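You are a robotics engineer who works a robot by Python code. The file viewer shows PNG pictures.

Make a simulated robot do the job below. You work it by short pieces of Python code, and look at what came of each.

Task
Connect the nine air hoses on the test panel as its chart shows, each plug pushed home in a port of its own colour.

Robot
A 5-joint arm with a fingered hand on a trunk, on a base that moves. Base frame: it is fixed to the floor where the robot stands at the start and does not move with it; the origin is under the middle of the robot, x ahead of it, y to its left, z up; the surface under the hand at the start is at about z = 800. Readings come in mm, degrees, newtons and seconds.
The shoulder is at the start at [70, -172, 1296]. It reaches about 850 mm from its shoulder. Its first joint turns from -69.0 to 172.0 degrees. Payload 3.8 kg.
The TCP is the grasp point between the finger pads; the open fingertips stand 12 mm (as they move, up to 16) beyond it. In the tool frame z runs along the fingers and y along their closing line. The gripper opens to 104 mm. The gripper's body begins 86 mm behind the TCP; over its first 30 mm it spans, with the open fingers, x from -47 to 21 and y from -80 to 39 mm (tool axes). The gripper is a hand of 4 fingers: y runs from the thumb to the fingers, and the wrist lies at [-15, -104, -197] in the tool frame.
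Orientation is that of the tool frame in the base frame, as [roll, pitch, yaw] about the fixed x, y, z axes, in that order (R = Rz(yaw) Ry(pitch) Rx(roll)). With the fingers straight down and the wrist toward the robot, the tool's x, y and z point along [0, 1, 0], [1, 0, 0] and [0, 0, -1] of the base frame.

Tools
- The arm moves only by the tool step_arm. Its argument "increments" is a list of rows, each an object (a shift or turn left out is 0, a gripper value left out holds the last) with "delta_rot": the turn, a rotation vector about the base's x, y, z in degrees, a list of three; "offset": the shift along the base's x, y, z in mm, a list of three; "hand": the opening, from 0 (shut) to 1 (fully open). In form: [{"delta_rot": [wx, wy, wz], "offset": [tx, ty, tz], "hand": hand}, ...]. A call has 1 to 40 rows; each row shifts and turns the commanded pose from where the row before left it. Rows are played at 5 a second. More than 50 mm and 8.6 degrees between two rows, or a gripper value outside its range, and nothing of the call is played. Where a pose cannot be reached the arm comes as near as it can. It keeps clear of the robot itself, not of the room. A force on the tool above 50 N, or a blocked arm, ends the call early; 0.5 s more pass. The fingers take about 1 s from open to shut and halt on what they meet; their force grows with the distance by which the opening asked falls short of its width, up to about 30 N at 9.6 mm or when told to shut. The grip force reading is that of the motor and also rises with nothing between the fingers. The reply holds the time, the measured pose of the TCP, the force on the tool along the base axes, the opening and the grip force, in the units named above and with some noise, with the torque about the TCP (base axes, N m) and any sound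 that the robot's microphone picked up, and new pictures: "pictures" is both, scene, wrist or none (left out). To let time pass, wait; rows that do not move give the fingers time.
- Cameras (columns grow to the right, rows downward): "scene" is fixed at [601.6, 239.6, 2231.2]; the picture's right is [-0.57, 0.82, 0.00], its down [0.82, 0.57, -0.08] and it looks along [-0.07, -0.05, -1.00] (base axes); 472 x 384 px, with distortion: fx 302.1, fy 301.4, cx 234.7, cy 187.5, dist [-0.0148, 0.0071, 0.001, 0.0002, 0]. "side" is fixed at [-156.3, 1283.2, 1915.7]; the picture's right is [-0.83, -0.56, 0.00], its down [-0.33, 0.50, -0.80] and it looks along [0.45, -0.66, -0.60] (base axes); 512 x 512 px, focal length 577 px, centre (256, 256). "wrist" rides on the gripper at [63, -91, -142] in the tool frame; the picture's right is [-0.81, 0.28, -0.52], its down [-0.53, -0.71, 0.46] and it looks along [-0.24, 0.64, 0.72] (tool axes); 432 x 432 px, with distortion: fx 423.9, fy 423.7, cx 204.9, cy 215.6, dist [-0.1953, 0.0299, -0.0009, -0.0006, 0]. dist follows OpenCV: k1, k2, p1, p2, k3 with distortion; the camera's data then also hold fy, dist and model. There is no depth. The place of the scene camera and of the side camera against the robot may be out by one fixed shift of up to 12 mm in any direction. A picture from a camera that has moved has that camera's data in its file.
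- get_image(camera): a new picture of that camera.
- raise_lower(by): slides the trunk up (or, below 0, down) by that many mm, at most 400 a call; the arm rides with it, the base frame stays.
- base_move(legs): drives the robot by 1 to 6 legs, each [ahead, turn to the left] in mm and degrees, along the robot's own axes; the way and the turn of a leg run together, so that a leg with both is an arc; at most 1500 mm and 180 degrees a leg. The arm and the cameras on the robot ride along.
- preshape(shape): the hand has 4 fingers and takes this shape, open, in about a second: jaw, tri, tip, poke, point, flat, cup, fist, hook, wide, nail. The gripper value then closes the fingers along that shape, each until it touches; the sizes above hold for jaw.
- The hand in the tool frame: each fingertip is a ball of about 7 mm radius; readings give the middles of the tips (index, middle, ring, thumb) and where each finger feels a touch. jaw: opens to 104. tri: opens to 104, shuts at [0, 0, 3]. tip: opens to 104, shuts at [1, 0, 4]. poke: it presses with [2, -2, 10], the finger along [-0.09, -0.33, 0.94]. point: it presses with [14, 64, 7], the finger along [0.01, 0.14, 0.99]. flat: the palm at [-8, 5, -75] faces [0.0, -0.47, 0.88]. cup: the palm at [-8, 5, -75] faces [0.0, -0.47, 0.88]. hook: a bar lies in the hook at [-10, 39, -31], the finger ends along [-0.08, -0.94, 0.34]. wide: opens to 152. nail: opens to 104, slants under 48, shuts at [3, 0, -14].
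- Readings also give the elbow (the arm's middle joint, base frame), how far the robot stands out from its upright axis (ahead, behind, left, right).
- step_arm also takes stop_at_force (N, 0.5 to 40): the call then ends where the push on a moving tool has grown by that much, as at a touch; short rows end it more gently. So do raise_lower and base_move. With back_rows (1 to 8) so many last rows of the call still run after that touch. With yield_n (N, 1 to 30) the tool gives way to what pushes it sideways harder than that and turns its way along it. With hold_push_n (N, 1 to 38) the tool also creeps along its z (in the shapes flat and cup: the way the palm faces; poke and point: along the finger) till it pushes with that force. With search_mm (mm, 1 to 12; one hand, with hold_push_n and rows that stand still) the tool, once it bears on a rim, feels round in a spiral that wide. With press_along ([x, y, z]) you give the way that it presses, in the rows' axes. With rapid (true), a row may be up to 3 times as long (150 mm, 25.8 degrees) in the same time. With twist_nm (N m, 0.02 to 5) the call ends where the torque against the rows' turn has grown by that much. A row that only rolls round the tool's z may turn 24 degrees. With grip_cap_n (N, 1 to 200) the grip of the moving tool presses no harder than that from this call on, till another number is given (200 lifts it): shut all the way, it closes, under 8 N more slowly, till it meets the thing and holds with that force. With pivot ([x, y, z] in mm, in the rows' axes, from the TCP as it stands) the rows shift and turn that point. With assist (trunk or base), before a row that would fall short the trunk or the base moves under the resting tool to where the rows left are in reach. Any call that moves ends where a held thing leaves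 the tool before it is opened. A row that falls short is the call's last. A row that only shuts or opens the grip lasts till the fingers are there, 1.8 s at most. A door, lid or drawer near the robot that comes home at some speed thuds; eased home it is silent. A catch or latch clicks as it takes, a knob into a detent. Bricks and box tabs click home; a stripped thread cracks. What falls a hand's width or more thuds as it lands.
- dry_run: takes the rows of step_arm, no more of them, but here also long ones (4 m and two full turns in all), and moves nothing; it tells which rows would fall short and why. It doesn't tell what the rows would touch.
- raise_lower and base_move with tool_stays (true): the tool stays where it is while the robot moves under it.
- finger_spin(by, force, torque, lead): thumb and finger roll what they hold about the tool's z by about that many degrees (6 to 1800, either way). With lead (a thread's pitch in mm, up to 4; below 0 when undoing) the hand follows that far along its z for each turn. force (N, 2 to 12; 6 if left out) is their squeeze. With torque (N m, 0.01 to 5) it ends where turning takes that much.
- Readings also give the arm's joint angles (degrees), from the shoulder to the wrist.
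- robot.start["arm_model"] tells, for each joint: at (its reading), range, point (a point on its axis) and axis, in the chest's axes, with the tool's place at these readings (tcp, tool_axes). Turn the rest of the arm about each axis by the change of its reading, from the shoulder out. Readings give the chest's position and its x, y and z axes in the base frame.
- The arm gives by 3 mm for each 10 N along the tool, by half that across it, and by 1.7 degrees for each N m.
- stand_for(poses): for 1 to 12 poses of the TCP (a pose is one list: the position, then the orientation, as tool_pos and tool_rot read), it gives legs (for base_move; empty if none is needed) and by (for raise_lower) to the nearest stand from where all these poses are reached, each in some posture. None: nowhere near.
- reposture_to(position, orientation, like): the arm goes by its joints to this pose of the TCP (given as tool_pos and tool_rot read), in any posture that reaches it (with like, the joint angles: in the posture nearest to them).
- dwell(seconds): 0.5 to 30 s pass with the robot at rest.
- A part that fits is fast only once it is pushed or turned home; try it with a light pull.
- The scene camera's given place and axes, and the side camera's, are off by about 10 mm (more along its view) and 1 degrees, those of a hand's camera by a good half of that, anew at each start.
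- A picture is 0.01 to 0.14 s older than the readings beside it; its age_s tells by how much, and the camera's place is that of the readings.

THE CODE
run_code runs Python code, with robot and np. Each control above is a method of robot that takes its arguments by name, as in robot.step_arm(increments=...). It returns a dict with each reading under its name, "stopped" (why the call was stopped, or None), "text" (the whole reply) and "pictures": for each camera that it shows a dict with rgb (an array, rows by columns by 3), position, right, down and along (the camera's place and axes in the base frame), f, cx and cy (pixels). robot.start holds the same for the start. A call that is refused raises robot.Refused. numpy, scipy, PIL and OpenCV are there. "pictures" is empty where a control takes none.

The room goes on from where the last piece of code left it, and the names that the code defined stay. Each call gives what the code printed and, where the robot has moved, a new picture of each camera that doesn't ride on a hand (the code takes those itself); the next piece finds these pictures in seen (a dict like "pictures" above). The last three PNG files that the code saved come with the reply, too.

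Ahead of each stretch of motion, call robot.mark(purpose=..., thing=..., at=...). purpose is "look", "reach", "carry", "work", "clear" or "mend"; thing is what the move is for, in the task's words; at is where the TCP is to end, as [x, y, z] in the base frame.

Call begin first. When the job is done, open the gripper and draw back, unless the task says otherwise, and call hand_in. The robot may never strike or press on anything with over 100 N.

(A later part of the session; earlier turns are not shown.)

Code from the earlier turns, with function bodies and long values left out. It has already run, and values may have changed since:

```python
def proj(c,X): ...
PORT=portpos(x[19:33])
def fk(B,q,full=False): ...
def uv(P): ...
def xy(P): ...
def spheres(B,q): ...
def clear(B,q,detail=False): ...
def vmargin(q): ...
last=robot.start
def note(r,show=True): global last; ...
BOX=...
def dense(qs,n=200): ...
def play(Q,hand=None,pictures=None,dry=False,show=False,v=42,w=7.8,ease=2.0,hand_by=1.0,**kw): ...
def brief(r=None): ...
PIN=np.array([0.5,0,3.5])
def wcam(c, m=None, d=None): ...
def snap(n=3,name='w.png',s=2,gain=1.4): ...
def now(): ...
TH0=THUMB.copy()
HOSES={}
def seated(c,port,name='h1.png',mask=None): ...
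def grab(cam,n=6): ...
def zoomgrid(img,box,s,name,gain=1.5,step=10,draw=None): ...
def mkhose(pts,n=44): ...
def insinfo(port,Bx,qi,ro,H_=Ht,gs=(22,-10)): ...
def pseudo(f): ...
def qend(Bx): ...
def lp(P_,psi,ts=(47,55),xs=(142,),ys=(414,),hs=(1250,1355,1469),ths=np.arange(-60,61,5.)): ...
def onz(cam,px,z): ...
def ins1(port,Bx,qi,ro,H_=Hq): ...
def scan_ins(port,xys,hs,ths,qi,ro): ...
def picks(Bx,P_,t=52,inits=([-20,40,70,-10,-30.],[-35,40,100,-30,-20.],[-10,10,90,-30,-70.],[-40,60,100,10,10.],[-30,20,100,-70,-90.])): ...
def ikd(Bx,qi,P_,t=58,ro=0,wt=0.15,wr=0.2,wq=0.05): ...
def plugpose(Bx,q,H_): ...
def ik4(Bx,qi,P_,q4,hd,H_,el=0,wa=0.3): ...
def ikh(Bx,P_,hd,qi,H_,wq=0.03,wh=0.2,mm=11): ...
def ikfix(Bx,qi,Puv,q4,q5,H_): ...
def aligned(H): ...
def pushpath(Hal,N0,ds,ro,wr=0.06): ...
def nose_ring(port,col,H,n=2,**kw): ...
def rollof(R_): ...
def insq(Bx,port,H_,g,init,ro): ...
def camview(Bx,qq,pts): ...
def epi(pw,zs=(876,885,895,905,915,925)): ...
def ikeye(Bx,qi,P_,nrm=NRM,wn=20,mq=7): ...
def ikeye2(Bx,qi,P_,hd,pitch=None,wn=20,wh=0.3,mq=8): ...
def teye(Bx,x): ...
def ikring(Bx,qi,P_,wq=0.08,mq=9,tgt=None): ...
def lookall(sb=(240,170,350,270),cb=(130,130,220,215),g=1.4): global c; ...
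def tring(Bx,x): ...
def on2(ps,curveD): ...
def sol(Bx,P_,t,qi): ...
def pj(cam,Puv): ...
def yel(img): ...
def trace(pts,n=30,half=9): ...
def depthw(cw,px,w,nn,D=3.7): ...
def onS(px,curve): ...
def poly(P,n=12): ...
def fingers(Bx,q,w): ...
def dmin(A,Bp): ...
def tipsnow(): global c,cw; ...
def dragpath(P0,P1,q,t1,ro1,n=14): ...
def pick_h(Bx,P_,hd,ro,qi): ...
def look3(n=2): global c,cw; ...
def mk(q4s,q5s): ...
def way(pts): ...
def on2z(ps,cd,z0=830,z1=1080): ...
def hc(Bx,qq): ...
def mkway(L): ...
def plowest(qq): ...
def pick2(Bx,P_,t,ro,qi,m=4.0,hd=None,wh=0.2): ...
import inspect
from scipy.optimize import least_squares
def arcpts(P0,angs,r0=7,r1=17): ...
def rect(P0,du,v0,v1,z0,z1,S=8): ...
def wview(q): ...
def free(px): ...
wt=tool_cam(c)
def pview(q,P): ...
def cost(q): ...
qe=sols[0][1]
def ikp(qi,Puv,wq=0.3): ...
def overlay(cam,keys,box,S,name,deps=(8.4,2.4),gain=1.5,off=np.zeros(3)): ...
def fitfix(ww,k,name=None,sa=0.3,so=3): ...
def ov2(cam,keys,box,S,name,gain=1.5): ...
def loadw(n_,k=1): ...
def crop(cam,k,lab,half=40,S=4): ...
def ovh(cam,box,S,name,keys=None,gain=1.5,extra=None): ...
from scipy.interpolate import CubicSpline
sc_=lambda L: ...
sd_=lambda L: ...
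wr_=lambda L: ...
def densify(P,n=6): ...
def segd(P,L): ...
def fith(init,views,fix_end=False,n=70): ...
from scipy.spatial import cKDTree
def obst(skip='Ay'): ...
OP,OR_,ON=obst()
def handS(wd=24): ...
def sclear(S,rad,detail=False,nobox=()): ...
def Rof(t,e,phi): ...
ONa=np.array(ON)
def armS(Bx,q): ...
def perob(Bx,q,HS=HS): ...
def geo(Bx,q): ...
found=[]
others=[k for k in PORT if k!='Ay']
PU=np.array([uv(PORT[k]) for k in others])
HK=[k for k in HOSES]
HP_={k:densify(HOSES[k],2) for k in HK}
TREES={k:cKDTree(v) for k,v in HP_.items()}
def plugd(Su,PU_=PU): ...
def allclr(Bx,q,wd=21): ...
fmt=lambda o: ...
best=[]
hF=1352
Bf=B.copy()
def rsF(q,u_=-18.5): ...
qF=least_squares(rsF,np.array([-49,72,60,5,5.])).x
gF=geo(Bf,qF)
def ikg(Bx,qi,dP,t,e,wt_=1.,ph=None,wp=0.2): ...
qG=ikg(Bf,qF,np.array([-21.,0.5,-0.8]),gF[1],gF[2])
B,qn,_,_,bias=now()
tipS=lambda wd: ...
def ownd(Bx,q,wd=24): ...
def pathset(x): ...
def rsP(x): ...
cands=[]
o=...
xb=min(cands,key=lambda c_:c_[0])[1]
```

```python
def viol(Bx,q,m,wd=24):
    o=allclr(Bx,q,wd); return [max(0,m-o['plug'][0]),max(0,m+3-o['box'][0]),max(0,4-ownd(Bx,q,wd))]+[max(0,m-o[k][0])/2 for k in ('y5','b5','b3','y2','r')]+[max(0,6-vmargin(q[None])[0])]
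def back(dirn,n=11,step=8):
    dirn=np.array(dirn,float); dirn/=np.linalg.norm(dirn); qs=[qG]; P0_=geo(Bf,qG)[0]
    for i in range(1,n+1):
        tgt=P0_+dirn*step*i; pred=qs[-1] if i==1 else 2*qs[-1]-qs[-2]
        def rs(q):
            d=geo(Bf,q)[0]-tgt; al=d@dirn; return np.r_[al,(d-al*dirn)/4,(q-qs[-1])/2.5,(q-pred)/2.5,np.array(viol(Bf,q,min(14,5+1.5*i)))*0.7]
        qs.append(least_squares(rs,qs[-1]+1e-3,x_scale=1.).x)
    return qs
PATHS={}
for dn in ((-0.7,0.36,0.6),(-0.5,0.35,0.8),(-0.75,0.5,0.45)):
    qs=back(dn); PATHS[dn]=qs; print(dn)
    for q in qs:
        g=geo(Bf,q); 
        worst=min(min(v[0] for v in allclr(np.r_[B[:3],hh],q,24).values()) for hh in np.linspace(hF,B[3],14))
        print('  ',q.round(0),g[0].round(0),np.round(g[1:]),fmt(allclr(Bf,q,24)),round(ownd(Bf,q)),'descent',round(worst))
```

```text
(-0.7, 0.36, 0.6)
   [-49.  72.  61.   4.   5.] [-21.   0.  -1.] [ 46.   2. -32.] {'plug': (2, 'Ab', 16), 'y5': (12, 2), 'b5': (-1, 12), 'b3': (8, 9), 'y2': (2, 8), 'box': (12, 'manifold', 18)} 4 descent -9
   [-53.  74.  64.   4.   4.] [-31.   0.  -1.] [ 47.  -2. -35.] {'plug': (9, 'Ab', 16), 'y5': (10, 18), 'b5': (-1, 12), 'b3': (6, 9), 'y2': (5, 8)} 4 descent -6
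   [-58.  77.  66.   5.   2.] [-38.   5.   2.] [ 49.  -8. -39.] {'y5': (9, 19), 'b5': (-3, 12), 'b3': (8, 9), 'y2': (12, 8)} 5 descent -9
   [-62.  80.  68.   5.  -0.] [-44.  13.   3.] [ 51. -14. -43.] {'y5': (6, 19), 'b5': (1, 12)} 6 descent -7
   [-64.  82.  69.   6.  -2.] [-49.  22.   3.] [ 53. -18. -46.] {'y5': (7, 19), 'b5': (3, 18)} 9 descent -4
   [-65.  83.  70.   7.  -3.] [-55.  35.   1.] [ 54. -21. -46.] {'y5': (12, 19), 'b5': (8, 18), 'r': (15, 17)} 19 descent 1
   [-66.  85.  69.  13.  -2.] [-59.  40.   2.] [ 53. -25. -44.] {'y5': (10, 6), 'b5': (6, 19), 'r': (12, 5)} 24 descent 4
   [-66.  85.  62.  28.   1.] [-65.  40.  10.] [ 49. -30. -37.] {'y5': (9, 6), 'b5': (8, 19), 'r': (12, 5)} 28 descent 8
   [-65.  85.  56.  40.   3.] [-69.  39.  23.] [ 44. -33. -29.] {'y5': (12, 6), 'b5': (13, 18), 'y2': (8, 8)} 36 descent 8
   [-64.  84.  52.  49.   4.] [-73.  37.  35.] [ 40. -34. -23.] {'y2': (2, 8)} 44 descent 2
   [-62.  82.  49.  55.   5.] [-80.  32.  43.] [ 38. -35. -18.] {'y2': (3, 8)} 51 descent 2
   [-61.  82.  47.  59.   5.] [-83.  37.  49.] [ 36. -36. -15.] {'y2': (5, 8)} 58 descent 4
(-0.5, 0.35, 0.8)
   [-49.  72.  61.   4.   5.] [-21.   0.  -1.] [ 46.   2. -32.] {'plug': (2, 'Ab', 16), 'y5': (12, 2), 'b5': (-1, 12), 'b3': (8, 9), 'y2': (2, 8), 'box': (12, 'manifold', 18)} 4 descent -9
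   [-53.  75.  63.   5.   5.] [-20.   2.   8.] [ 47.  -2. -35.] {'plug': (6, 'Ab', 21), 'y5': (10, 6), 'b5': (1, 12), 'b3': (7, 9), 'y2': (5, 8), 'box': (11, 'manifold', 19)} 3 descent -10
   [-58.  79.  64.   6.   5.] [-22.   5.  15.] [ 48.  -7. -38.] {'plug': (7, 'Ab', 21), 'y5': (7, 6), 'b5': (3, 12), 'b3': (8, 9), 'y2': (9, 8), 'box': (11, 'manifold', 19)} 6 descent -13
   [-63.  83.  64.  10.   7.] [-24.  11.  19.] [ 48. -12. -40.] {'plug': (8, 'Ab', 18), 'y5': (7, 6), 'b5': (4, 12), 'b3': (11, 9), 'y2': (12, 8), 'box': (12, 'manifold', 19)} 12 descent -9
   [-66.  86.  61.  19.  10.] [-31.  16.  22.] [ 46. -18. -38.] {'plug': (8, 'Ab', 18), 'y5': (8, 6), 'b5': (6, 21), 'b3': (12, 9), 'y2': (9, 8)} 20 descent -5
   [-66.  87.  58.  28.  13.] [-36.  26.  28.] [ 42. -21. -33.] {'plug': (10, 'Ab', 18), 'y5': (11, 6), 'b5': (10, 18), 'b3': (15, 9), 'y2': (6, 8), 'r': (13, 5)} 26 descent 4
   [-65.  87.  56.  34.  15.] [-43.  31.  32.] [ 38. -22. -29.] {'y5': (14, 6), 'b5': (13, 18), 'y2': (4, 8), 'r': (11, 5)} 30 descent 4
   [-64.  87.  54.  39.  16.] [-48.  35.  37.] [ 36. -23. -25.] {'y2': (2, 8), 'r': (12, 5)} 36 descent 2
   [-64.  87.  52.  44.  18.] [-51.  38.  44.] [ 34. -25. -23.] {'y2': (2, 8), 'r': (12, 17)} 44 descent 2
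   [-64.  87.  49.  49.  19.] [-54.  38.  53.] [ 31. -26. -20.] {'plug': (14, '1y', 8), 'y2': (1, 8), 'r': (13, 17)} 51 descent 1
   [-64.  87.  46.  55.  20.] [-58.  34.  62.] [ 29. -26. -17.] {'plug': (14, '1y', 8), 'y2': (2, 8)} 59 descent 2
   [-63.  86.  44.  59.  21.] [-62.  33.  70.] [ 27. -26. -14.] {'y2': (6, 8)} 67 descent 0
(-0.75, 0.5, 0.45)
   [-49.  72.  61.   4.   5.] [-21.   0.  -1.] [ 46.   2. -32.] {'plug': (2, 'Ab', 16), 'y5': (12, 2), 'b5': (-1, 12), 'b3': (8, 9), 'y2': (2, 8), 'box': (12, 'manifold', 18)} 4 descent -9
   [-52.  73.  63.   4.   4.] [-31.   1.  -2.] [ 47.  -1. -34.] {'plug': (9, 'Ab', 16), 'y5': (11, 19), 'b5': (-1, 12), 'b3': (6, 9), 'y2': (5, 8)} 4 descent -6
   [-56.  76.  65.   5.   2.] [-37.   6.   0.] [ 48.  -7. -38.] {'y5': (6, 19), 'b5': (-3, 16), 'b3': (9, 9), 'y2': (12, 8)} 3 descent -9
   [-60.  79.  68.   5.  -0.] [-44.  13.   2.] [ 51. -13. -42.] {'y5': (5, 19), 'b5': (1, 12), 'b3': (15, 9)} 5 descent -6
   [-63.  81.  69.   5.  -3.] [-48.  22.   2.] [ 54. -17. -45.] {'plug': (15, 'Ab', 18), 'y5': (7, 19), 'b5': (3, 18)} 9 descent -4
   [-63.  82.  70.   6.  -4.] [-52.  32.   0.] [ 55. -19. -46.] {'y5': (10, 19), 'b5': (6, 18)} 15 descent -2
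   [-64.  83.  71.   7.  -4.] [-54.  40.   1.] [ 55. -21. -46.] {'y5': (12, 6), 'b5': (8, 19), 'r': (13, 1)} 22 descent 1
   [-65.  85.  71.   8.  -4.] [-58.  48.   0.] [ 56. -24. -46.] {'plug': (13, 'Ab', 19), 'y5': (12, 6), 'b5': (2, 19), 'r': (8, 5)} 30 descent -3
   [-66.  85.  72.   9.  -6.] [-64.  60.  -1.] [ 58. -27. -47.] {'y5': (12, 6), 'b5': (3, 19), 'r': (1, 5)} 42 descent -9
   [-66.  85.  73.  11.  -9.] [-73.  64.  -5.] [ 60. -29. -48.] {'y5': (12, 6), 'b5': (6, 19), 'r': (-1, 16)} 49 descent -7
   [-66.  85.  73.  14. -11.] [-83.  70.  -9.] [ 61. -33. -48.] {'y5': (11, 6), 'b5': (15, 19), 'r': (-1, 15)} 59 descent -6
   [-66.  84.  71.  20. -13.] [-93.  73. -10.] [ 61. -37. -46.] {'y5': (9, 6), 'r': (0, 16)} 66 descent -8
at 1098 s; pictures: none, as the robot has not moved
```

```python
for hF in (1365,1378,1390):
    Bf=B.copy(); Bf[3]=hF
    qF=least_squares(rsF,np.array([-42,66,57,5,-3.])).x; gF=geo(Bf,qF)
    qG=ikg(Bf,qF,np.array([-21.,0.5,-0.8]),gF[1],gF[2])
    print(hF,'end',qF.round(0),np.round(gF[1:]),fmt(allclr(Bf,qF,14)))
    qs=[qG]
    for dP in ([-23,3,8],[-27,8,18],[-34,17,27],[-44,28,33],[-56,38,36],[-68,44,38]):
        pred=qs[-1]
        def rs(q): return np.r_[(geo(Bf,q)[0]-dP)/1.5,(q-pred)/3,np.array(viol(Bf,q,10))*0.5]
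        qs.append(least_squares(rs,qs[-1]+1e-3).x)
    PATHS[hF]=qs
    for q in qs:
        g=geo(Bf,q); worst=min(min(v[0] for v in allclr(np.r_[B[:3],hh],q,24).values()) for hh in np.linspace(hF,B[3],12))
        print('  ',q.round(0),g[0].round(0),np.round(g[1:]),fmt(allclr(Bf,q,24)),round(ownd(Bf,q)),'descent',round(worst))
```

```text
1365 end [-43.  67.  58.   5.  -1.] [ 48.   4. -30.] {'plug': (4, 'Ab', 16), 'y5': (7, 23), 'b5': (0, 12), 'b3': (7, 9), 'y2': (-2, 8), 'box': (10, 'manifold', 18)}
   [-44.  67.  59.   4.  -1.] [-21.   0.  -1.] [ 48.   4. -31.] {'plug': (2, 'Ab', 16), 'y5': (8, 2), 'b5': (-1, 12), 'b3': (8, 9), 'y2': (1, 8), 'box': (11, 'manifold', 18)} 4 descent -7
   [-48.  70.  62.   3.  -3.] [-23.   2.   8.] [ 50.  -1. -35.] {'plug': (7, 'Ab', 21), 'y5': (13, 18), 'b5': (0, 12), 'b3': (6, 9), 'y2': (7, 8), 'box': (14, 'manifold', 19)} 3 descent -8
   [-54.  75.  64.   5.  -2.] [-26.   7.  18.] [ 51.  -7. -38.] {'plug': (9, 'Ab', 21), 'y5': (12, 6), 'b5': (2, 12), 'b3': (9, 9), 'y2': (12, 8), 'box': (15, 'manifold', 19)} 9 descent -11
   [-61.  81.  65.  11.   0.] [-32.  17.  25.] [ 52. -15. -41.] {'plug': (9, 'Ab', 18), 'y5': (13, 6), 'b5': (5, 12)} 20 descent -3
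   [-63.  84.  61.  23.   2.] [-41.  28.  29.] [ 50. -23. -38.] {'plug': (14, 'Ab', 18), 'y5': (13, 6), 'b5': (8, 18), 'y2': (14, 8), 'r': (14, 5)} 30 descent 8
   [-63.  84.  58.  33.   3.] [-55.  38.  34.] [ 46. -29. -32.] {'y5': (14, 6), 'b5': (14, 18), 'y2': (12, 8), 'r': (15, 5)} 39 descent 12
   [-63.  83.  56.  41.   4.] [-67.  44.  37.] [ 43. -31. -26.] {'y2': (12, 8), 'r': (13, 17)} 47 descent 12
1378 end [-38.  63.  54.   6.  -7.] [ 50.   5. -29.] {'plug': (4, 'Ab', 16), 'y5': (5, 2), 'b5': (0, 12), 'b3': (7, 9), 'y2': (-2, 8), 'box': (9, 'manifold', 18)}
   [-39.  63.  56.   5.  -7.] [-21.   0.  -1.] [ 50.   5. -30.] {'plug': (2, 'Ab', 16), 'y5': (6, 2), 'b5': (-1, 12), 'b3': (8, 9), 'y2': (1, 8), 'box': (11, 'manifold', 18)} 4 descent -7
   [-43.  66.  59.   4.  -9.] [-23.   2.   8.] [ 52.   1. -34.] {'plug': (7, 'Ab', 21), 'y5': (11, 2), 'b5': (0, 12), 'b3': (5, 9), 'y2': (6, 8), 'box': (14, 'manifold', 18)} 3 descent -8
   [-48.  70.  61.   5.  -8.] [-26.   7.  18.] [ 53.  -4. -36.] {'plug': (8, 'Ab', 21), 'b5': (2, 12), 'b3': (7, 9), 'y2': (12, 8)} 10 descent -10
   [-54.  74.  64.   8.  -6.] [-33.  17.  26.] [ 54. -11. -39.] {'plug': (9, 'Ab', 18), 'b5': (6, 12)} 22 descent -4
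   [-60.  80.  65.  13.  -6.] [-42.  28.  31.] [ 55. -20. -42.] {'plug': (14, 'Ab', 18), 'b5': (8, 18), 'r': (14, 5)} 33 descent 8
   [-63.  82.  64.  22.  -5.] [-54.  38.  33.] [ 55. -27. -40.] {'b5': (11, 18), 'r': (13, 5)} 40 descent 11
   [-63.  83.  61.  31.  -5.] [-67.  44.  36.] [ 52. -32. -36.] {'r': (14, 17)} 48 descent 14
1390 end [-34.  59.  52.   5. -22.] [ 56.   1. -36.] {'plug': (2, 'Ab', 16), 'y5': (0, 2), 'b5': (0, 11), 'b3': (7, 2), 'y2': (1, 8), 'box': (10, 'manifold', 18)}
   [-35.  59.  53.   4. -22.] [-21.   0.  -1.] [ 56.   1. -37.] {'plug': (2, 'Ab', 16), 'y5': (1, 2), 'b5': (-2, 16), 'b3': (8, 2), 'y2': (4, 8), 'box': (12, 'manifold', 18)} 4 descent -8
   [-38.  61.  57.   3. -23.] [-23.   3.   8.] [ 58.  -2. -40.] {'plug': (9, 'Ab', 16), 'y5': (7, 2), 'b5': (0, 12), 'b3': (7, 9), 'y2': (8, 8), 'box': (14, 'manifold', 19)} 3 descent -9
   [-43.  65.  60.   4. -23.] [-26.   7.  18.] [ 60.  -6. -43.] {'plug': (10, 'Ab', 21), 'y5': (12, 2), 'b5': (-1, 12), 'b3': (7, 9), 'y2': (11, 2)} 8 descent -11
   [-48.  69.  63.   6. -21.] [-33.  17.  27.] [ 62. -12. -44.] {'plug': (10, 'Ab', 18), 'b5': (1, 12)} 21 descent -3
   [-54.  73.  66.   9. -20.] [-43.  28.  32.] [ 64. -19. -47.] {'plug': (14, 'Ab', 18), 'b5': (6, 21)} 35 descent 6
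   [-59.  78.  67.  13. -20.] [-55.  38.  34.] [ 66. -26. -50.] {'b5': (9, 18)} 44 descent 9
   [-63.  80.  66.  20. -20.] [-66.  44.  35.] [ 68. -33. -51.] {} 52 descent 16
at 1098 s; pictures: none, as the robot has not moved
```

```python
hF=1378; Bf=B.copy(); Bf[3]=hF; qsF=PATHS[hF]; qG=qsF[0]; qpre=qsF[5]
B,qn,_,_,bias=now()
for name,mid in (('direct',None),('via',(qn+qpre)/2+np.array([-3,3,-2,-2,0])),('via2',(qn+qpre)/2+np.array([-4,1,2,6,0]))):
    Q1=dense([qn,qpre] if mid is None else [qn,mid,qpre],60); print(name)
    for i in range(0,60,6):
        wd=max(24,104-80*(i/59)/0.5); print('  ',Q1[i].round(0),uv(fk(B,Q1[i])[0]).round(0),fmt(allclr(B,Q1[i],wd)),{k:v for k,v in clear(B,Q1[i],True).items() if v<25})
for hh in np.linspace(B[3],hF,6):
    Bx=np.r_[B[:3],hh]; print(round(hh),fmt(allclr(Bx,qpre,24)),{k:v for k,v in clear(Bx,qpre,True).items() if v<30})
```

```text
direct
   [-52.  75. 116. -84.   1.] [ 583.  114. 1096.] {} {}
   [-53.  75. 111. -73.   0.] [ 603.  113. 1073.] {} {}
   [-55.  76. 106. -62.  -0.] [ 622.  111. 1053.] {} {}
   [-56.  77. 100. -52.  -1.] [ 638.  108. 1036.] {} {}
   [-57.  78.  95. -41.  -2.] [ 652.  104. 1021.] {} {}
   [-58.  79.  89. -30.  -2.] [ 664.   99. 1011.] {} {}
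   [-59.  79.  84. -19.  -3.] [ 673.   93. 1003.] {} {}
   [-60.  80.  79.  -9.  -4.] [ 680.   87. 1000.] {} {}
   [-61.  81.  73.   2.  -4.] [ 685.   80. 1000.] {} {}
   [-62.  82.  68.  13.  -5.] [ 687.   73. 1003.] {} {}
via
   [-52.  75. 116. -84.   1.] [ 583.  114. 1096.] {} {}
   [-55.  77. 110. -74.   0.] [ 607.  105. 1079.] {} {}
   [-57.  78. 105. -64.  -0.] [ 630.   97. 1063.] {} {}
   [-58.  80.  99. -54.  -1.] [ 650.   89. 1049.] {} {}
   [-60.  81.  93. -44.  -2.] [ 667.   82. 1037.] {} {}
   [-61.  81.  88. -33.  -2.] [ 679.   76. 1025.] {} {}
   [-61.  82.  83. -22.  -3.] [ 688.   71. 1016.] {} {}
   [-62.  82.  78. -11.  -4.] [ 693.   68. 1009.] {} {}
   [-62.  82.  73.   0.  -4.] [ 694.   65. 1006.] {} {}
   [-63.  82.  68.  12.  -5.] [ 692.   65. 1006.] {} {}
via2
   [-52.  75. 116. -84.   1.] [ 583.  114. 1096.] {} {}
   [-55.  76. 112. -72.   0.] [ 594.  116. 1067.] {} {}
   [-57.  77. 108. -60.  -0.] [ 602.  116. 1042.] {} {}
   [-59.  78. 103. -49.  -1.] [ 610.  114. 1021.] {} {}
   [-61.  79.  98. -38.  -1.] [ 618.  111. 1004.] {} {}
   [-62.  79.  93. -27.  -2.] [627. 108. 993.] {} {}
   [-62.  80.  88. -16.  -3.] [639. 105. 987.] {} {}
   [-62.  81.  82.  -6.  -3.] [651.  99. 986.] {} {}
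   [-63.  81.  76.   4.  -4.] [663.  90. 990.] {} {}
   [-63.  82.  69.  14.  -5.] [676.  78. 999.] {} {}
1482 {} {}
1461 {} {}
1440 {} {}
1419 {} {}
1399 {'r': (13, 17)} {}
1378 {'b5': (11, 18), 'r': (13, 5)} {}
at 1098 s; pictures: none, as the robot has not moved
```

```python
TH='yellow hose plug (valve A DOWN), pulled partly out earlier'
robot.mark(purpose='mend',thing=TH,at=list(map(float,np.round(fk(Bf,qG)[0],0))))
Q1=dense([qn,qpre],60)
r=play(Q1,hand=24/104,v=30,w=7,hand_by=0.6); brief()
if r['stopped'] is None:
    B=now()[0]; print(fmt(allclr(B,now()[1],24)))
    r=note(robot.raise_lower(by=hF-B[3]),False); brief()
c=snap(4,gain=1.5,name='w.png'); w=wcam(c)
B,q0,pin,R0,bias=now(); print(geo(B,q0),fmt(allclr(B,q0,24)))
ovh(w,(0,0,432,432),2,'w2.png',('y5','b5','b3','y2','r'))
```

```text
t 1101.5 tcp uv [ 687.1   66.9 1009.1] B [  -0.   266.9   51.8 1481.4] q [-62.9  82.2  63.5  22.2  -5.5] F uv [-0.8 -0.5 -0.2] w 22.8 gf 0.1 bias [-0.1  0.1  0.2] [ 0.  -0.  -0.2] stopped None
{}
t 1103.3 tcp uv [685.2  67.6 908.1] B [  -0.6  267.5   51.8 1381.2] q [-62.8  82.1  63.6  21.9  -5.5] F uv [ 0.1 -0.3 -0.4] w 22.8 gf 0.2 bias [-1.4  0.5 -0.3] [-0.   0.1 -0. ] stopped None
(array([-54.87,  38.86,  35.77]), np.float64(54.64886576535374), np.float64(-27.119145083466197), np.float64(-40.41288599208126)) {'b5': (14, 18), 'r': (14, 5)}
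at 1103 s; pictures: scene, side, w.png, w2.png
```

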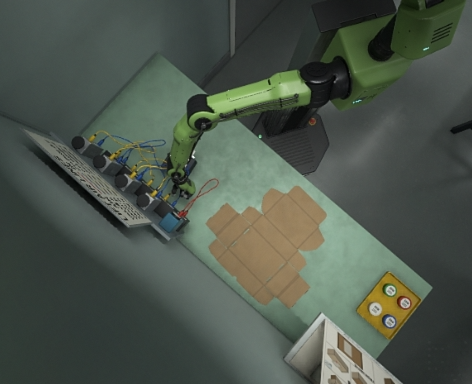

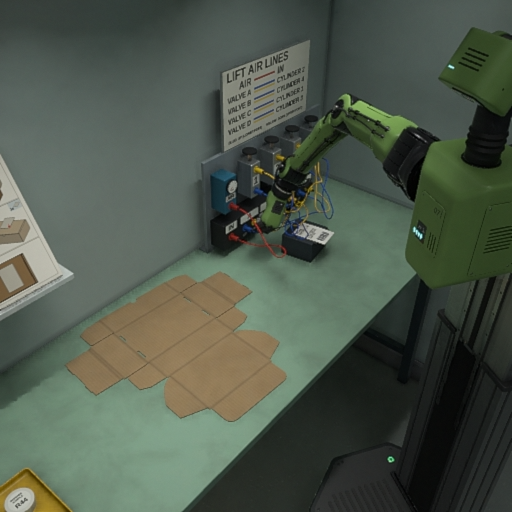

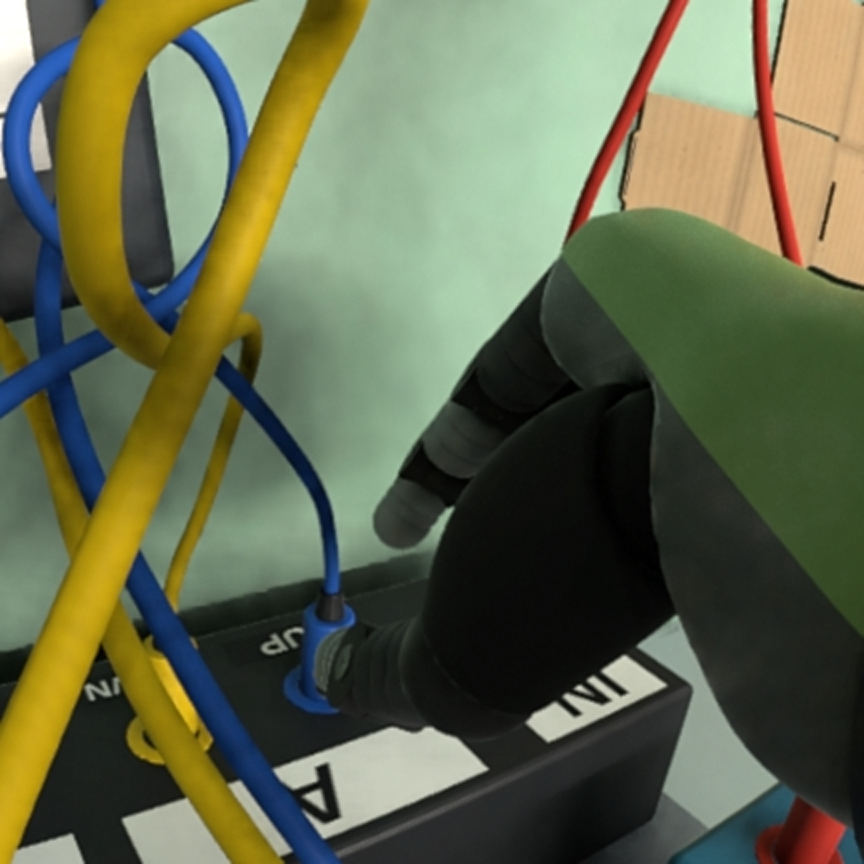

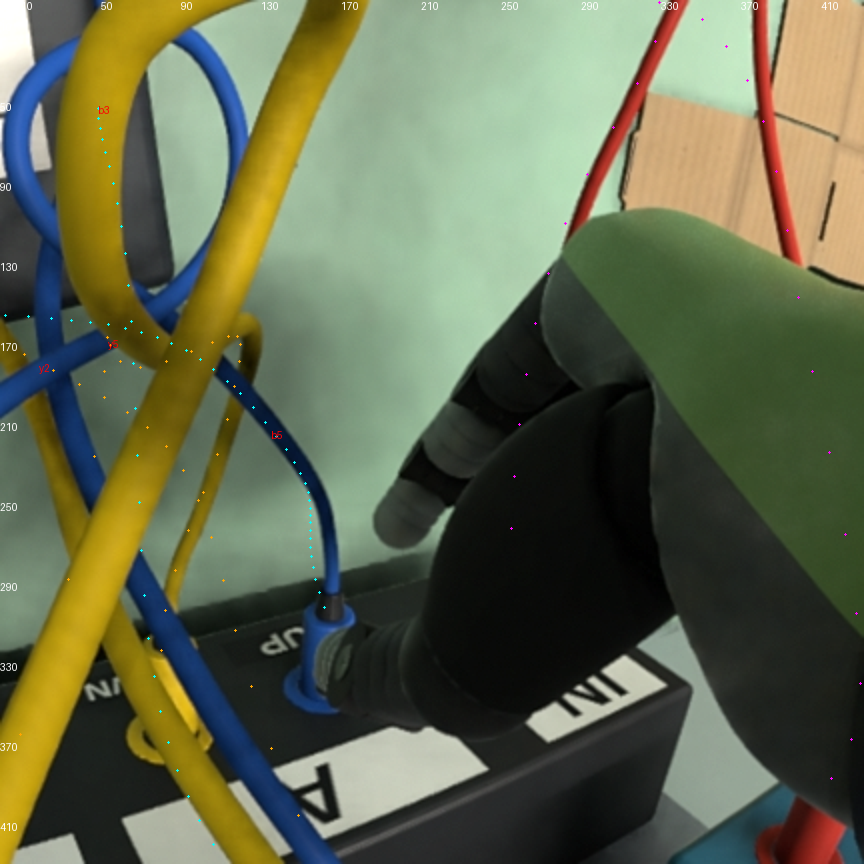

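```python
w3=wcam(c); print('camera',uv(w3['position']).round(0),'at grasp',uv(fk(Bf,qG)[0]+fk(Bf,qG)[1]@wt['position']).round(0))
def ray_at(cam,px,depth):
    o=least_squares(lambda a:proj(cam,cam['position']+cam['along']+a[0]*cam['right']+a[1]*cam['down'])-px,[0,0]).x
    return cam['position']+depth*(cam['along']+o[0]*cam['right']+o[1]*cam['down'])
for XY,wd_ in (((160,355),30),((120,320),42),((92,250),56),((90,170),62),((100,80),66),((150,20),66),((335,10),58),((290,120),54),((190,355),52),((70,640),54),((10,790),56)):
    px=wr_([XY])[0]; r2=((px-[205,216])**2).sum()/424**2
    print(XY,uv(ray_at(w3,px,3306/wd_*(1-0.4*r2))).round(0))
for nm,L in (('y2',(((255,860),44),((190,760),38),((130,660),33),((80,540),29),((45,420),24))),('b3',(((320,860),36),((240,745),34),((170,635),32),((110,520),30),((65,410),28),((48,320),25)))):
    for XY,wd_ in L:
        px=wr_([XY])[0]; r2=((px-[205,216])**2).sum()/424**2
        print(nm,XY,uv(ray_at(w3,px,3306/wd_*(1-0.4*r2))).round(0))
```

```text
camera [ 588.  -24. 1039.] at grasp [559. -13. 957.]
(160, 355) [620.   8. 938.]
(120, 320) [608.  -4. 965.]
(92, 250) [598. -11. 982.]
(90, 170) [593. -12. 987.]
(100, 80) [587. -12. 990.]
(150, 20) [584. -10. 991.]
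(335, 10) [582.   3. 989.]
(290, 120) [589.   3. 984.]
(190, 355) [607.  -4. 982.]
(70, 640) [624. -15. 989.]
(10, 790) [630. -22. 996.]
y2 (255, 860) [647.  -4. 994.]
y2 (190, 760) [649.  -3. 978.]
y2 (130, 660) [649.  -4. 960.]
y2 (80, 540) [643.  -4. 940.]
y2 (45, 420) [637.  -2. 911.]
b3 (320, 860) [659.   7. 987.]
b3 (240, 745) [655.   4. 972.]
b3 (170, 635) [648.   2. 958.]
b3 (110, 520) [639.  -1. 943.]
b3 (65, 410) [629.  -2. 929.]
b3 (48, 320) [621.  -1. 912.]
at 1103 s; pictures: none, as the robot has not moved
```

```python
C=np.array([[717,28,870],[684,35,869],[654,42,877],[634,36,897],[624,20,920],[618,7,940],[608,-4,965],[598,-11,982],[587,-12,990],[581,-5,992],[583,3,988],[591,3,984],[607,-4,982],[624,-15,989],[638,-34,1008],[654,-60,1034],[676,-82,1053],[700,-89,1062],[717,-89,1063]],float)
s_=np.r_[0,np.cumsum(np.linalg.norm(np.diff(C,axis=0),axis=1))]; HOSES['y5']=xy(CubicSpline(s_,C)(np.linspace(0,s_[-1],110)))
HOSES['y2'][:70]+=xy([0,-4,0])*np.clip(np.arange(70)/25,0,1)[:,None]
HP_={k:densify(HOSES[k],2) for k in HOSES}; HP_['y5']=HP_['y5'][np.linalg.norm(HP_['y5']-PORT['Ay'],axis=1)>36]; TREES={k:cKDTree(v) for k,v in HP_.items()}
B,q0,pin,R0,bias=now(); Bf=B.copy()
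for q in qsF[::-1]: print(q.round(0),geo(Bf,q)[0].round(0),fmt(allclr(Bf,q,24)))
p,R=fk(Bf,qG)[:2]; HS=handS(); print(uv(p+HS[[0,2,6,7,8,22,23],:3]@R.T).round(0))
for hh in (1345,1360,1381,1395):
  Bx=np.r_[B[:3],hh]
  for t in (40,46,52,58):
    for e in (-3,3,8):
        q=ikg(Bx,np.array([-42,66,57,5,-3.]),np.array([-18.5,0,0]),t,e); g=geo(Bx,q)
        if abs(g[1]-t)<2 and abs(g[2]-e)<2 and vmargin(q[None])[0]>4: print(hh,q.round(0),np.round(g[1:]),fmt(allclr(Bx,q,14)))
```

```text
[-63.  83.  61.  31.  -5.] [-67.  45.  39.] {'r': (13, 17)}
[-63.  82.  64.  22.  -5.] [-55.  39.  36.] {'b5': (14, 18), 'r': (13, 5)}
[-60.  80.  65.  13.  -6.] [-43.  29.  34.] {'y5': (10, 6), 'b5': (11, 18), 'r': (13, 5)}
[-54.  74.  64.   8.  -6.] [-33.  18.  29.] {'plug': (11, 'Ab', 18), 'y5': (-2, 6), 'b5': (9, 12)}
[-48.  70.  61.   5.  -8.] [-26.   8.  21.] {'plug': (10, 'Ab', 21), 'y5': (-1, 6), 'b5': (4, 12), 'b3': (9, 9)}
[-43.  66.  59.   4.  -9.] [-23.   3.  11.] {'plug': (7, 'Ab', 21), 'y5': (-8, 7), 'b5': (1, 12), 'b3': (5, 9), 'y2': (12, 8), 'box': (15, 'manifold', 18)}
[-39.  63.  56.   5.  -7.] [-21.   1.   2.] {'plug': (4, 'Ab', 12), 'y5': (-4, 23), 'b5': (-1, 12), 'b3': (7, 9), 'y2': (6, 8), 'box': (12, 'manifold', 18)}
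[[ 638.   65.  921.]
 [ 619.   34.  954.]
 [ 564.  -16.  951.]
 [ 581.    7.  971.]
 [ 618.   37.  988.]
 [ 570.   20. 1040.]
 [ 594.   28. 1014.]]
1345 [-47.  71.  52.  21.  15.] [ 40.   3. -19.] {'plug': (5, 'Ab', 12), 'y5': (-8, 7), 'b5': (5, 12), 'b3': (-1, 9), 'y2': (-20, 8), 'box': (9, 'manifold', 18)}
1345 [-51.  74.  60.   6.  19.] [ 40.   8. -26.] {'plug': (0, 'Ab', 12), 'y5': (0, 7), 'b5': (1, 12), 'b3': (8, 9), 'y2': (3, 8), 'box': (8, 'manifold', 15)}
1345 [-49.  72.  55.  17.   5.] [ 46.  -3. -27.] {'plug': (7, 'Ab', 12), 'y5': (-9, 7), 'b5': (0, 11), 'b3': (1, 9), 'y2': (-12, 8), 'box': (9, 'manifold', 19)}
1345 [-52.  74.  63.   1.   7.] [ 46.   3. -34.] {'plug': (1, 'Ab', 16), 'y5': (-1, 7), 'b5': (0, 12), 'b3': (11, 9), 'y2': (10, 8), 'box': (9, 'manifold', 18)}
1345 [-50.  73.  66.  -8.   7.] [ 46.   8. -36.] {'plug': (-2, 'Ab', 16), 'y5': (12, 19), 'b5': (-1, 12), 'box': (8, 'manifold', 18)}
1345 [-52.  74.  64.   1.  -3.] [ 52.  -3. -40.] {'plug': (1, 'Ab', 16), 'y5': (-7, 7), 'b5': (-1, 11), 'b3': (11, 9), 'y2': (9, 8), 'box': (9, 'manifold', 19)}
1345 [-49.  72.  68. -10.  -5.] [ 52.   3. -43.] {'plug': (-4, 'Ab', 16), 'y5': (10, 21), 'b5': (-4, 16), 'box': (9, 'manifold', 18)}
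1345 [-45.  69.  70. -19.  -9.] [ 52.   8. -46.] {'plug': (-7, 'Ab', 16), 'y5': (11, 20), 'b5': (-8, 16), 'box': (8, 'manifold', 18)}
1345 [-50.  71.  67.  -9. -15.] [ 58.  -3. -49.] {'plug': (1, 'Ab', 15), 'y5': (4, 7), 'b5': (-6, 16), 'box': (9, 'manifold', 19)}
1345 [-44.  67.  70. -21. -23.] [ 58.   3. -55.] {'plug': (-4, 'Ab', 15), 'y5': (10, 21), 'b5': (-6, 16), 'box': (10, 'manifold', 18)}
1345 [-37.  63.  70. -32. -33.] [ 56.   8. -61.] {'plug': (-5, 'Ab', 15), 'y5': (10, 20), 'b5': (-3, 15), 'b3': (14, 6), 'r': (10, 5), 'box': (8, 'manifold', 18)}
1360 [-40.  66.  48.  22.  14.] [ 41.   8. -14.] {'plug': (5, 'Ab', 12), 'y5': (-9, 8), 'b5': (7, 12), 'b3': (-1, 9), 'y2': (-21, 8), 'box': (8, 'manifold', 18)}
1360 [-44.  68.  55.  13.   4.] [ 46.   3. -25.] {'plug': (4, 'Ab', 12), 'y5': (-4, 7), 'b5': (2, 12), 'b3': (3, 9), 'y2': (-7, 8), 'box': (9, 'manifold', 18)}
1360 [-45.  68.  61.  -1.   4.] [ 46.   8. -30.] {'plug': (0, 'Ab', 12), 'y5': (5, 23), 'b5': (-1, 12), 'b3': (11, 9), 'y2': (10, 8), 'box': (8, 'manifold', 18)}
1360 [-44.  67.  55.  13.  -7.] [ 52.  -3. -31.] {'plug': (5, 'Ab', 16), 'y5': (-6, 23), 'b5': (-4, 11), 'b3': (3, 9), 'y2': (-7, 8), 'box': (9, 'manifold', 19)}
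1360 [-44.  67.  63.  -4.  -8.] [ 52.   3. -38.] {'plug': (-2, 'Ab', 16), 'y5': (4, 23), 'b5': (-1, 16), 'b3': (14, 9), 'y2': (14, 8), 'box': (9, 'manifold', 18)}
1360 [-41.  65.  66. -15. -12.] [ 52.   8. -43.] {'plug': (-7, 'Ab', 16), 'y5': (11, 20), 'b5': (-6, 16), 'box': (8, 'manifold', 18)}
1360 [-45.  67.  62.  -2. -18.] [ 58.  -3. -44.] {'plug': (2, 'Ab', 16), 'y5': (-3, 23), 'b5': (-4, 16), 'b3': (10, 2), 'y2': (10, 8), 'box': (9, 'manifold', 19)}
1360 [-40.  64.  66. -17. -26.] [ 58.   3. -52.] {'plug': (-2, 'Ab', 15), 'y5': (10, 21), 'b5': (-7, 16), 'box': (10, 'manifold', 18)}
1381 [-35.  62.  48.  16.   2.] [ 46.   8. -19.] {'plug': (3, 'Ab', 12), 'y5': (-10, 23), 'b5': (3, 12), 'b3': (2, 9), 'y2': (-10, 8), 'box': (8, 'manifold', 18)}
1381 [-37.  62.  52.   9. -11.] [ 52.   3. -29.] {'plug': (4, 'Ab', 16), 'y5': (-12, 23), 'b5': (-1, 11), 'b3': (6, 9), 'y2': (-2, 8), 'box': (9, 'manifold', 18)}
1381 [-36.  61.  59.  -8. -15.] [ 52.   8. -38.] {'plug': (-4, 'Ab', 16), 'y5': (8, 23), 'b5': (-2, 16), 'box': (8, 'manifold', 18)}
1381 [-36.  61.  49.  15. -21.] [ 58.  -3. -33.] {'plug': (5, 'Ab', 16), 'y5': (-21, 23), 'b5': (-2, 11), 'b3': (-3, 2), 'y2': (-7, 8), 'box': (9, 'manifold', 19)}
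1381 [-35.  60.  59. -10. -29.] [ 58.   3. -47.] {'plug': (-1, 'Ab', 16), 'y5': (9, 23), 'b5': (-7, 16), 'box': (10, 'manifold', 18)}
1395 [-30.  57.  42.  20. -14.] [ 53.   3. -23.] {'plug': (5, 'Ab', 12), 'y5': (-23, 23), 'b5': (-1, 11), 'b3': (-2, 2), 'y2': (-11, 8), 'box': (9, 'manifold', 18)}
1395 [-32.  58.  53.  -0. -16.] [ 52.   8. -34.] {'plug': (-1, 'Ab', 16), 'y5': (-1, 23), 'b5': (0, 12), 'b3': (13, 9), 'y2': (13, 8), 'box': (8, 'manifold', 18)}
1395 [-32.  57.  54.  -3. -30.] [ 58.   3. -43.] {'plug': (-1, 'Ab', 16), 'y5': (1, 23), 'b5': (-6, 16), 'b3': (15, 2), 'box': (10, 'manifold', 18)}
at 1103 s; pictures: none, as the robot has not moved
```

```python
overlay(w3,['Ab','Ay'],(45,285,195,400),6,'w2.png',deps=(9.1,6.1),gain=1.8)
qG=ikg(Bf,np.array([-38,62,57,0,-10.]),np.array([-21.,0.5,-0.8]),50,6); print(qG.round(1),geo(Bf,qG),fmt(allclr(Bf,qG,22)))
qE=ikg(Bf,qG,np.array([-17.5,0,0]),50,6); print(qE.round(1),geo(Bf,qE),fmt(allclr(Bf,qE,12)))
qs=[qG]
for dP in ([-23,3,8],[-27,8,18],[-35,18,27],[-44,28,33]):
    pred=qs[-1]+(q0-qs[-1])/(6-len(qs))
    def rs(q): return np.r_[(geo(Bf,q)[0]-dP)/1.5,(q-pred)/3,np.array(viol(Bf,q,9))*0.6]
    qs.append(least_squares(rs,pred).x)
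Q2=dense([q0]+qs[::-1],60)
for q in list(Q2[::5])+[Q2[-1]]: g=geo(Bf,q); print(q.round(0),g[0].round(0),np.round(g[1:]),fmt(allclr(Bf,q,23)),round(ownd(Bf,q,23)))
```

```text
[-37.4  61.9  55.4   3.3  -8. ] (array([-21. ,   0.5,  -0.8]), np.float64(50.03294051113229), np.float64(6.00613611380464), np.float64(-30.501231426283027)) {'plug': (2, 'Ab', 16), 'y5': (-6, 23), 'b5': (-1, 12), 'b3': (9, 9), 'y2': (6, 8), 'box': (11, 'manifold', 18)}
[-36.4  61.7  53.    6.8  -7.2] (array([-17.5,   0. ,   0. ]), np.float64(50.0356651626143), np.float64(6.0076344056544455), np.float64(-28.27614386651718)) {'plug': (2, 'Ab', 12), 'y5': (-8, 23), 'b5': (0, 12), 'b3': (8, 9), 'y2': (1, 8), 'box': (8, 'manifold', 18)}
[-63.  82.  64.  22.  -6.] [-55.  39.  36.] [ 55. -27. -40.] {'b5': (14, 18), 'r': (14, 5)} 43
[-61.  80.  63.  20.  -6.] [-50.  34.  35.] [ 54. -24. -39.] {'b5': (12, 18), 'r': (15, 5)} 39
[-58.  78.  63.  19.  -6.] [-46.  30.  34.] [ 54. -21. -38.] {'y5': (12, 6), 'b5': (11, 18)} 35
[-56.  76.  62.  17.  -6.] [-41.  24.  32.] [ 54. -18. -37.] {'y5': (9, 6), 'b5': (10, 21)} 31
[-54.  74.  61.  16.  -7.] [-37.  19.  30.] [ 54. -15. -36.] {'plug': (14, 'Ab', 18), 'y5': (6, 6), 'b5': (9, 21), 'b3': (15, 9)} 27
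[-52.  73.  61.  14.  -7.] [-34.  17.  27.] [ 53. -12. -35.] {'plug': (11, 'Ab', 18), 'y5': (2, 6), 'b5': (7, 12), 'b3': (12, 9)} 23
[-50.  71.  61.  10.  -5.] [-30.  12.  24.] [ 52.  -8. -34.] {'plug': (10, 'Ab', 18), 'y5': (-1, 6), 'b5': (6, 12), 'b3': (10, 9), 'y2': (15, 8)} 17
[-48.  70.  61.   7.  -4.] [-27.   8.  21.] [ 51.  -3. -34.] {'plug': (10, 'Ab', 18), 'y5': (-1, 6), 'b5': (6, 12), 'b3': (8, 9), 'y2': (15, 8)} 12
[-46.  68.  60.   4.  -5.] [-25.   6.  17.] [ 50.  -0. -33.] {'plug': (8, 'Ab', 21), 'y5': (-6, 7), 'b5': (3, 12), 'b3': (7, 9), 'y2': (15, 8)} 8
[-43.  66.  60.   2.  -6.] [-24.   2.  12.] [ 51.   2. -34.] {'plug': (8, 'Ab', 21), 'y5': (-6, 7), 'b5': (2, 12), 'b3': (6, 9), 'y2': (14, 8), 'box': (15, 'manifold', 18)} 3
[-41.  64.  59.   1.  -8.] [-24.   2.   7.] [ 50.   4. -33.] {'plug': (6, 'Ab', 21), 'y5': (1, 7), 'b5': (-1, 12), 'b3': (8, 9), 'y2': (13, 8), 'box': (14, 'manifold', 18)} 3
[-39.  63.  57.   2.  -8.] [-22.   2.   2.] [ 50.   5. -32.] {'plug': (4, 'Ab', 16), 'y5': (-1, 23), 'b5': (-2, 12), 'b3': (9, 9), 'y2': (10, 8), 'box': (12, 'manifold', 18)} 4
[-37.  62.  55.   3.  -8.] [-21.   1.  -1.] [ 50.   6. -31.] {'plug': (2, 'Ab', 16), 'y5': (-6, 23), 'b5': (-1, 12), 'b3': (9, 9), 'y2': (6, 8), 'box': (11, 'manifold', 18)} 4
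at 1103 s; pictures: w2.png
```

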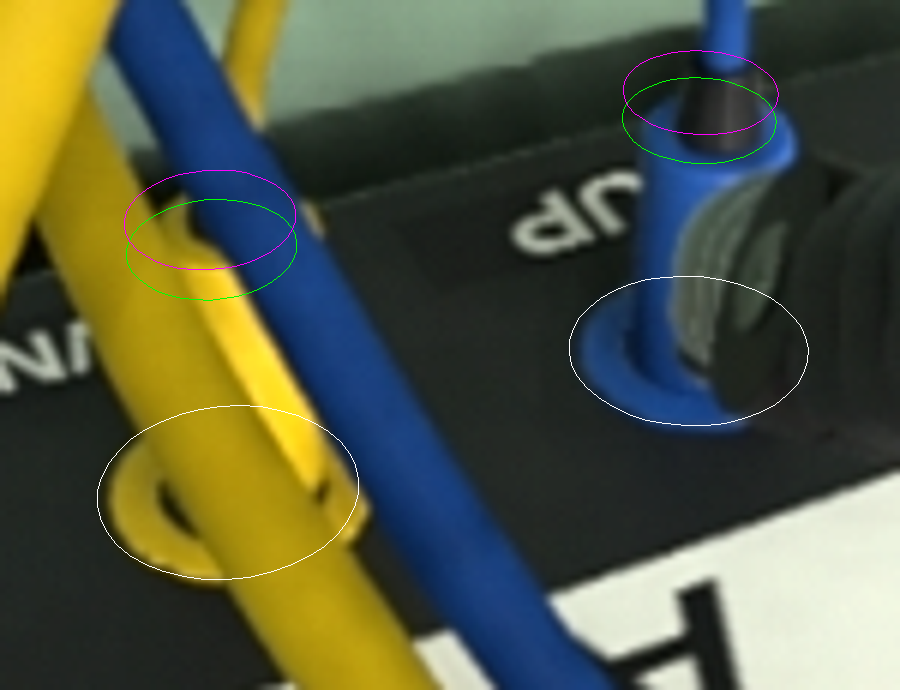

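```python
qG=ikg(Bf,qG,np.array([-20.5,1.5,-1.0]),50,6.5); qs[0]=qG
Q2=dense([q0]+qs[::-1],60)
r=play(Q2,v=7,w=3.5,ease=1.0,stop_at_force=3.5); brief()
B,q0,pin,R0,bias=now(); print(geo(B,q0),bias)
c=snap(4,gain=1.6,name='w.png'); w=wcam(c)
fA=seated(c,'Ay',name='h1.png',mask=TH0+[-5,18])
```

```text
STOPPED stopped in row 13: the force on the tool changed by as much as was asked; the commanded pose now lies on the row's line, as far along as the tool got
t 1107.0 tcp uv [718.7  30.  871.7] B [  -0.8  267.9   51.8 1378.7] q [-38.4  62.5  56.6   2.4  -8. ] F uv [-2.1 -0.8  0.8] w 21.7 gf 0.0 bias [-0.1 -1.3  1.4] [0. 0. 0.] stopped stopped in row 13: the force on the tool changed by as much as was asked; the commanded pose now lies on the row's line, as far along as the tool got
(array([-22.71,   2.1 ,  -1.88]), np.float64(50.13446746655324), np.float64(5.415008473132448), np.float64(-31.327849431796114)) [-0.07 -0.86  0.93]
Ay depth, dv, dz, angles (array([ 4.2,  0.7,  0.4, -1.5, -0.3]), array([1. , 0.3, 0.4, 0.9, 1.1]), 57, 67)
at 1107 s; pictures: scene, side, w.png, h1.png
```

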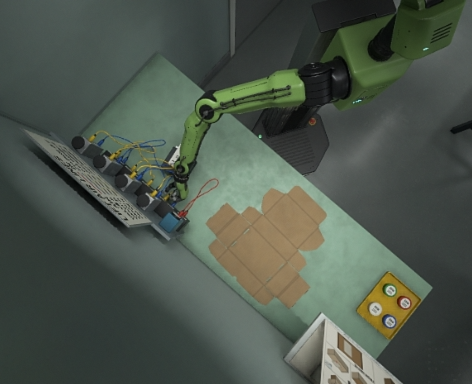

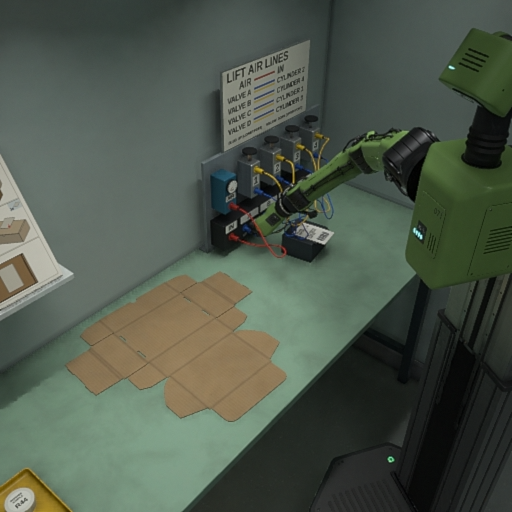

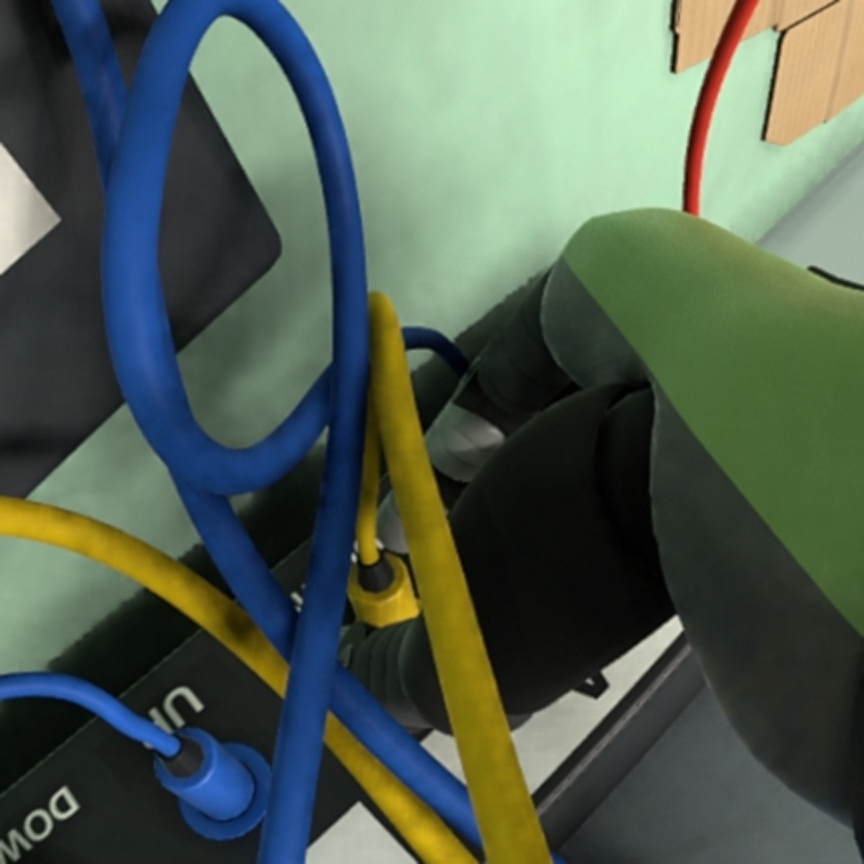

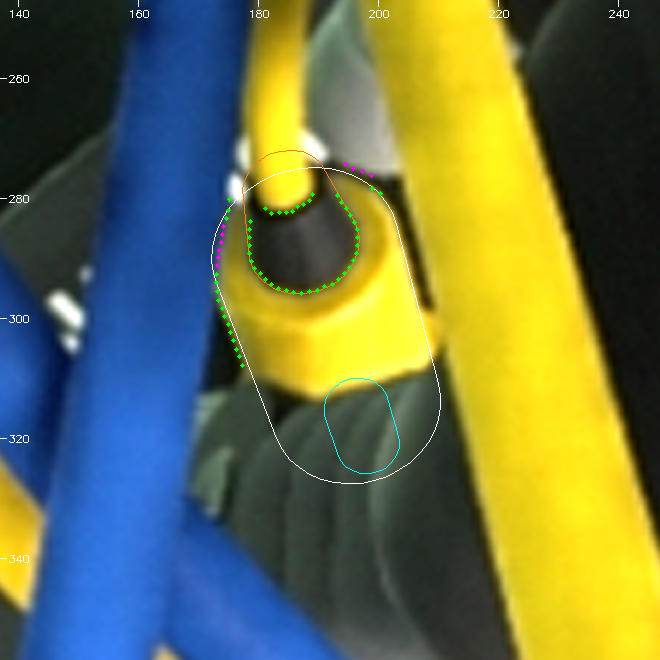

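```python
print(last['text'][:1100])
r=note(robot.dwell(seconds=1.0),False); F=uv(np.array(r['ft_force'])); T=uv(np.array(r['ft_torque'])); print(r['text'][:600]); print('F',F.round(2),'T',T.round(3))
print('line of action passes',(np.cross(F,T)/(F@F)*1000).round(0),'from TCP')
B,q0,pin,R0,bias=now(); p,R=fk(B,q0)[:2]; HS=handS(22)
print({i:uv(HS[i,:3]@R.T).round(0).tolist() for i in (6,7,8,11,12,13,14,15,16,21,23)})
print('Ab rear from TCP',(uv(PORT['Ab']-p)+[-26,0,0]).round(0),fmt(allclr(B,q0,22)))
print('plug centre in tool',((fA['X']-c['p'])@c['R']).round(1),'axis',(fA['a']@c['R']).round(2))
```

```text
time_s: 1107.0
tool_pos: [718.2, -40.8, 871.7]
tool_rot: [-134.6, 43.4, -157.1]
ft_force: [-2.2, -0.6, 0.8]
ft_torque: [0.08, 0.02, 0.08]
gripper_width: 21.7
grasp_force: 0.0
shape: tip
fingertips: [[0.5, 18.0, 3.9], [-9.1, -3.8, -48.0], [-24.4, -7.4, -55.8], [-0.4, -20.1, 2.8]]
joint angles: [-38.4, 62.5, 0.0, 56.6, 0.0, 2.4, -8.0]
elbow: [364.9, -26.2, 1238.5]
joints allow a turn about the tool's z of: [0.0, 0.0]
trunk travel left (down, up): [-832.0, 108.0]
robot x, y, heading: [0.2, 267.5, 51.8]
stands out: [272.0, 272.0, 309.0, 778.0]
chest position: [-0.8, 267.9, 1378.7]
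chest axes: [[0.618, 0.7861, 0.0003], [-0.7861, 0.618, -0.0001], [-0.0003, -0.0002, 1.0]]
stopped in row 13: the force on the tool changed by as much as was asked; the commanded pose now lies on the row's line, as far along as the tool got
time_s: 1108.0
tool_pos: [718.7, -40.3, 871.8]
tool_rot: [-134.5, 43.5, -157.0]
ft_force: [-3.4, -0.2, 1.4]
mean force: [-2.37, -0.45, 1.69]
ft_torque: [0.04, 0.06, 0.11]
gripper_width: 22.4
grasp_force: 0.0
shape: tip
fingertips: [[0.5, 18.0, 3.9], [-9.1, -3.8, -48.0], [-24.4, -7.4, -55.8], [-0.4, -20.1, 2.8]]
joint angles: [-38.2, 62.4, 0.0, 56.5, 0.0, 2.4, -8.2]
elbow: [367.1, -25.3, 1237.8]
trunk travel left (down, up): [-832.0, 108.0]
robot x, y, heading: [0.2, 267.6, 51.8]
stands out: [272.0, 272.0, 309.0, 779.0]
chest position: [-0.9, 267.9, 1378.8]
chest axes: [[0.618, 0.7862, 0.0004],
F [-3.36 -0.53  1.4 ] T [0.03 0.06 0.11]
line of action passes [-11.  31. -14.] from TCP
{6: [-157.0, -43.0, 76.0], 7: [-140.0, -20.0, 96.0], 8: [-103.0, 9.0, 113.0], 11: [-43.0, 48.0, 6.0], 12: [-19.0, 31.0, -3.0], 13: [-19.0, 25.0, 19.0], 14: [-13.0, 32.0, 35.0], 15: [-6.0, 45.0, 26.0], 16: [-15.0, 39.0, 10.0], 21: [-8.0, 24.0, -7.0], 23: [-127.0, 2.0, 138.0]}
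Ab rear from TCP [-1. 42. -0.] {'plug': (1, 'Ab', 16), 'y5': (-4, 23), 'b5': (-3, 12), 'b3': (11, 9), 'y2': (9, 8), 'box': (12, 'manifold', 18)}
plug centre in tool [-4.  -0.6  7.4] axis [-0.63  0.08  0.78]
at 1108 s; pictures: scene, side
```

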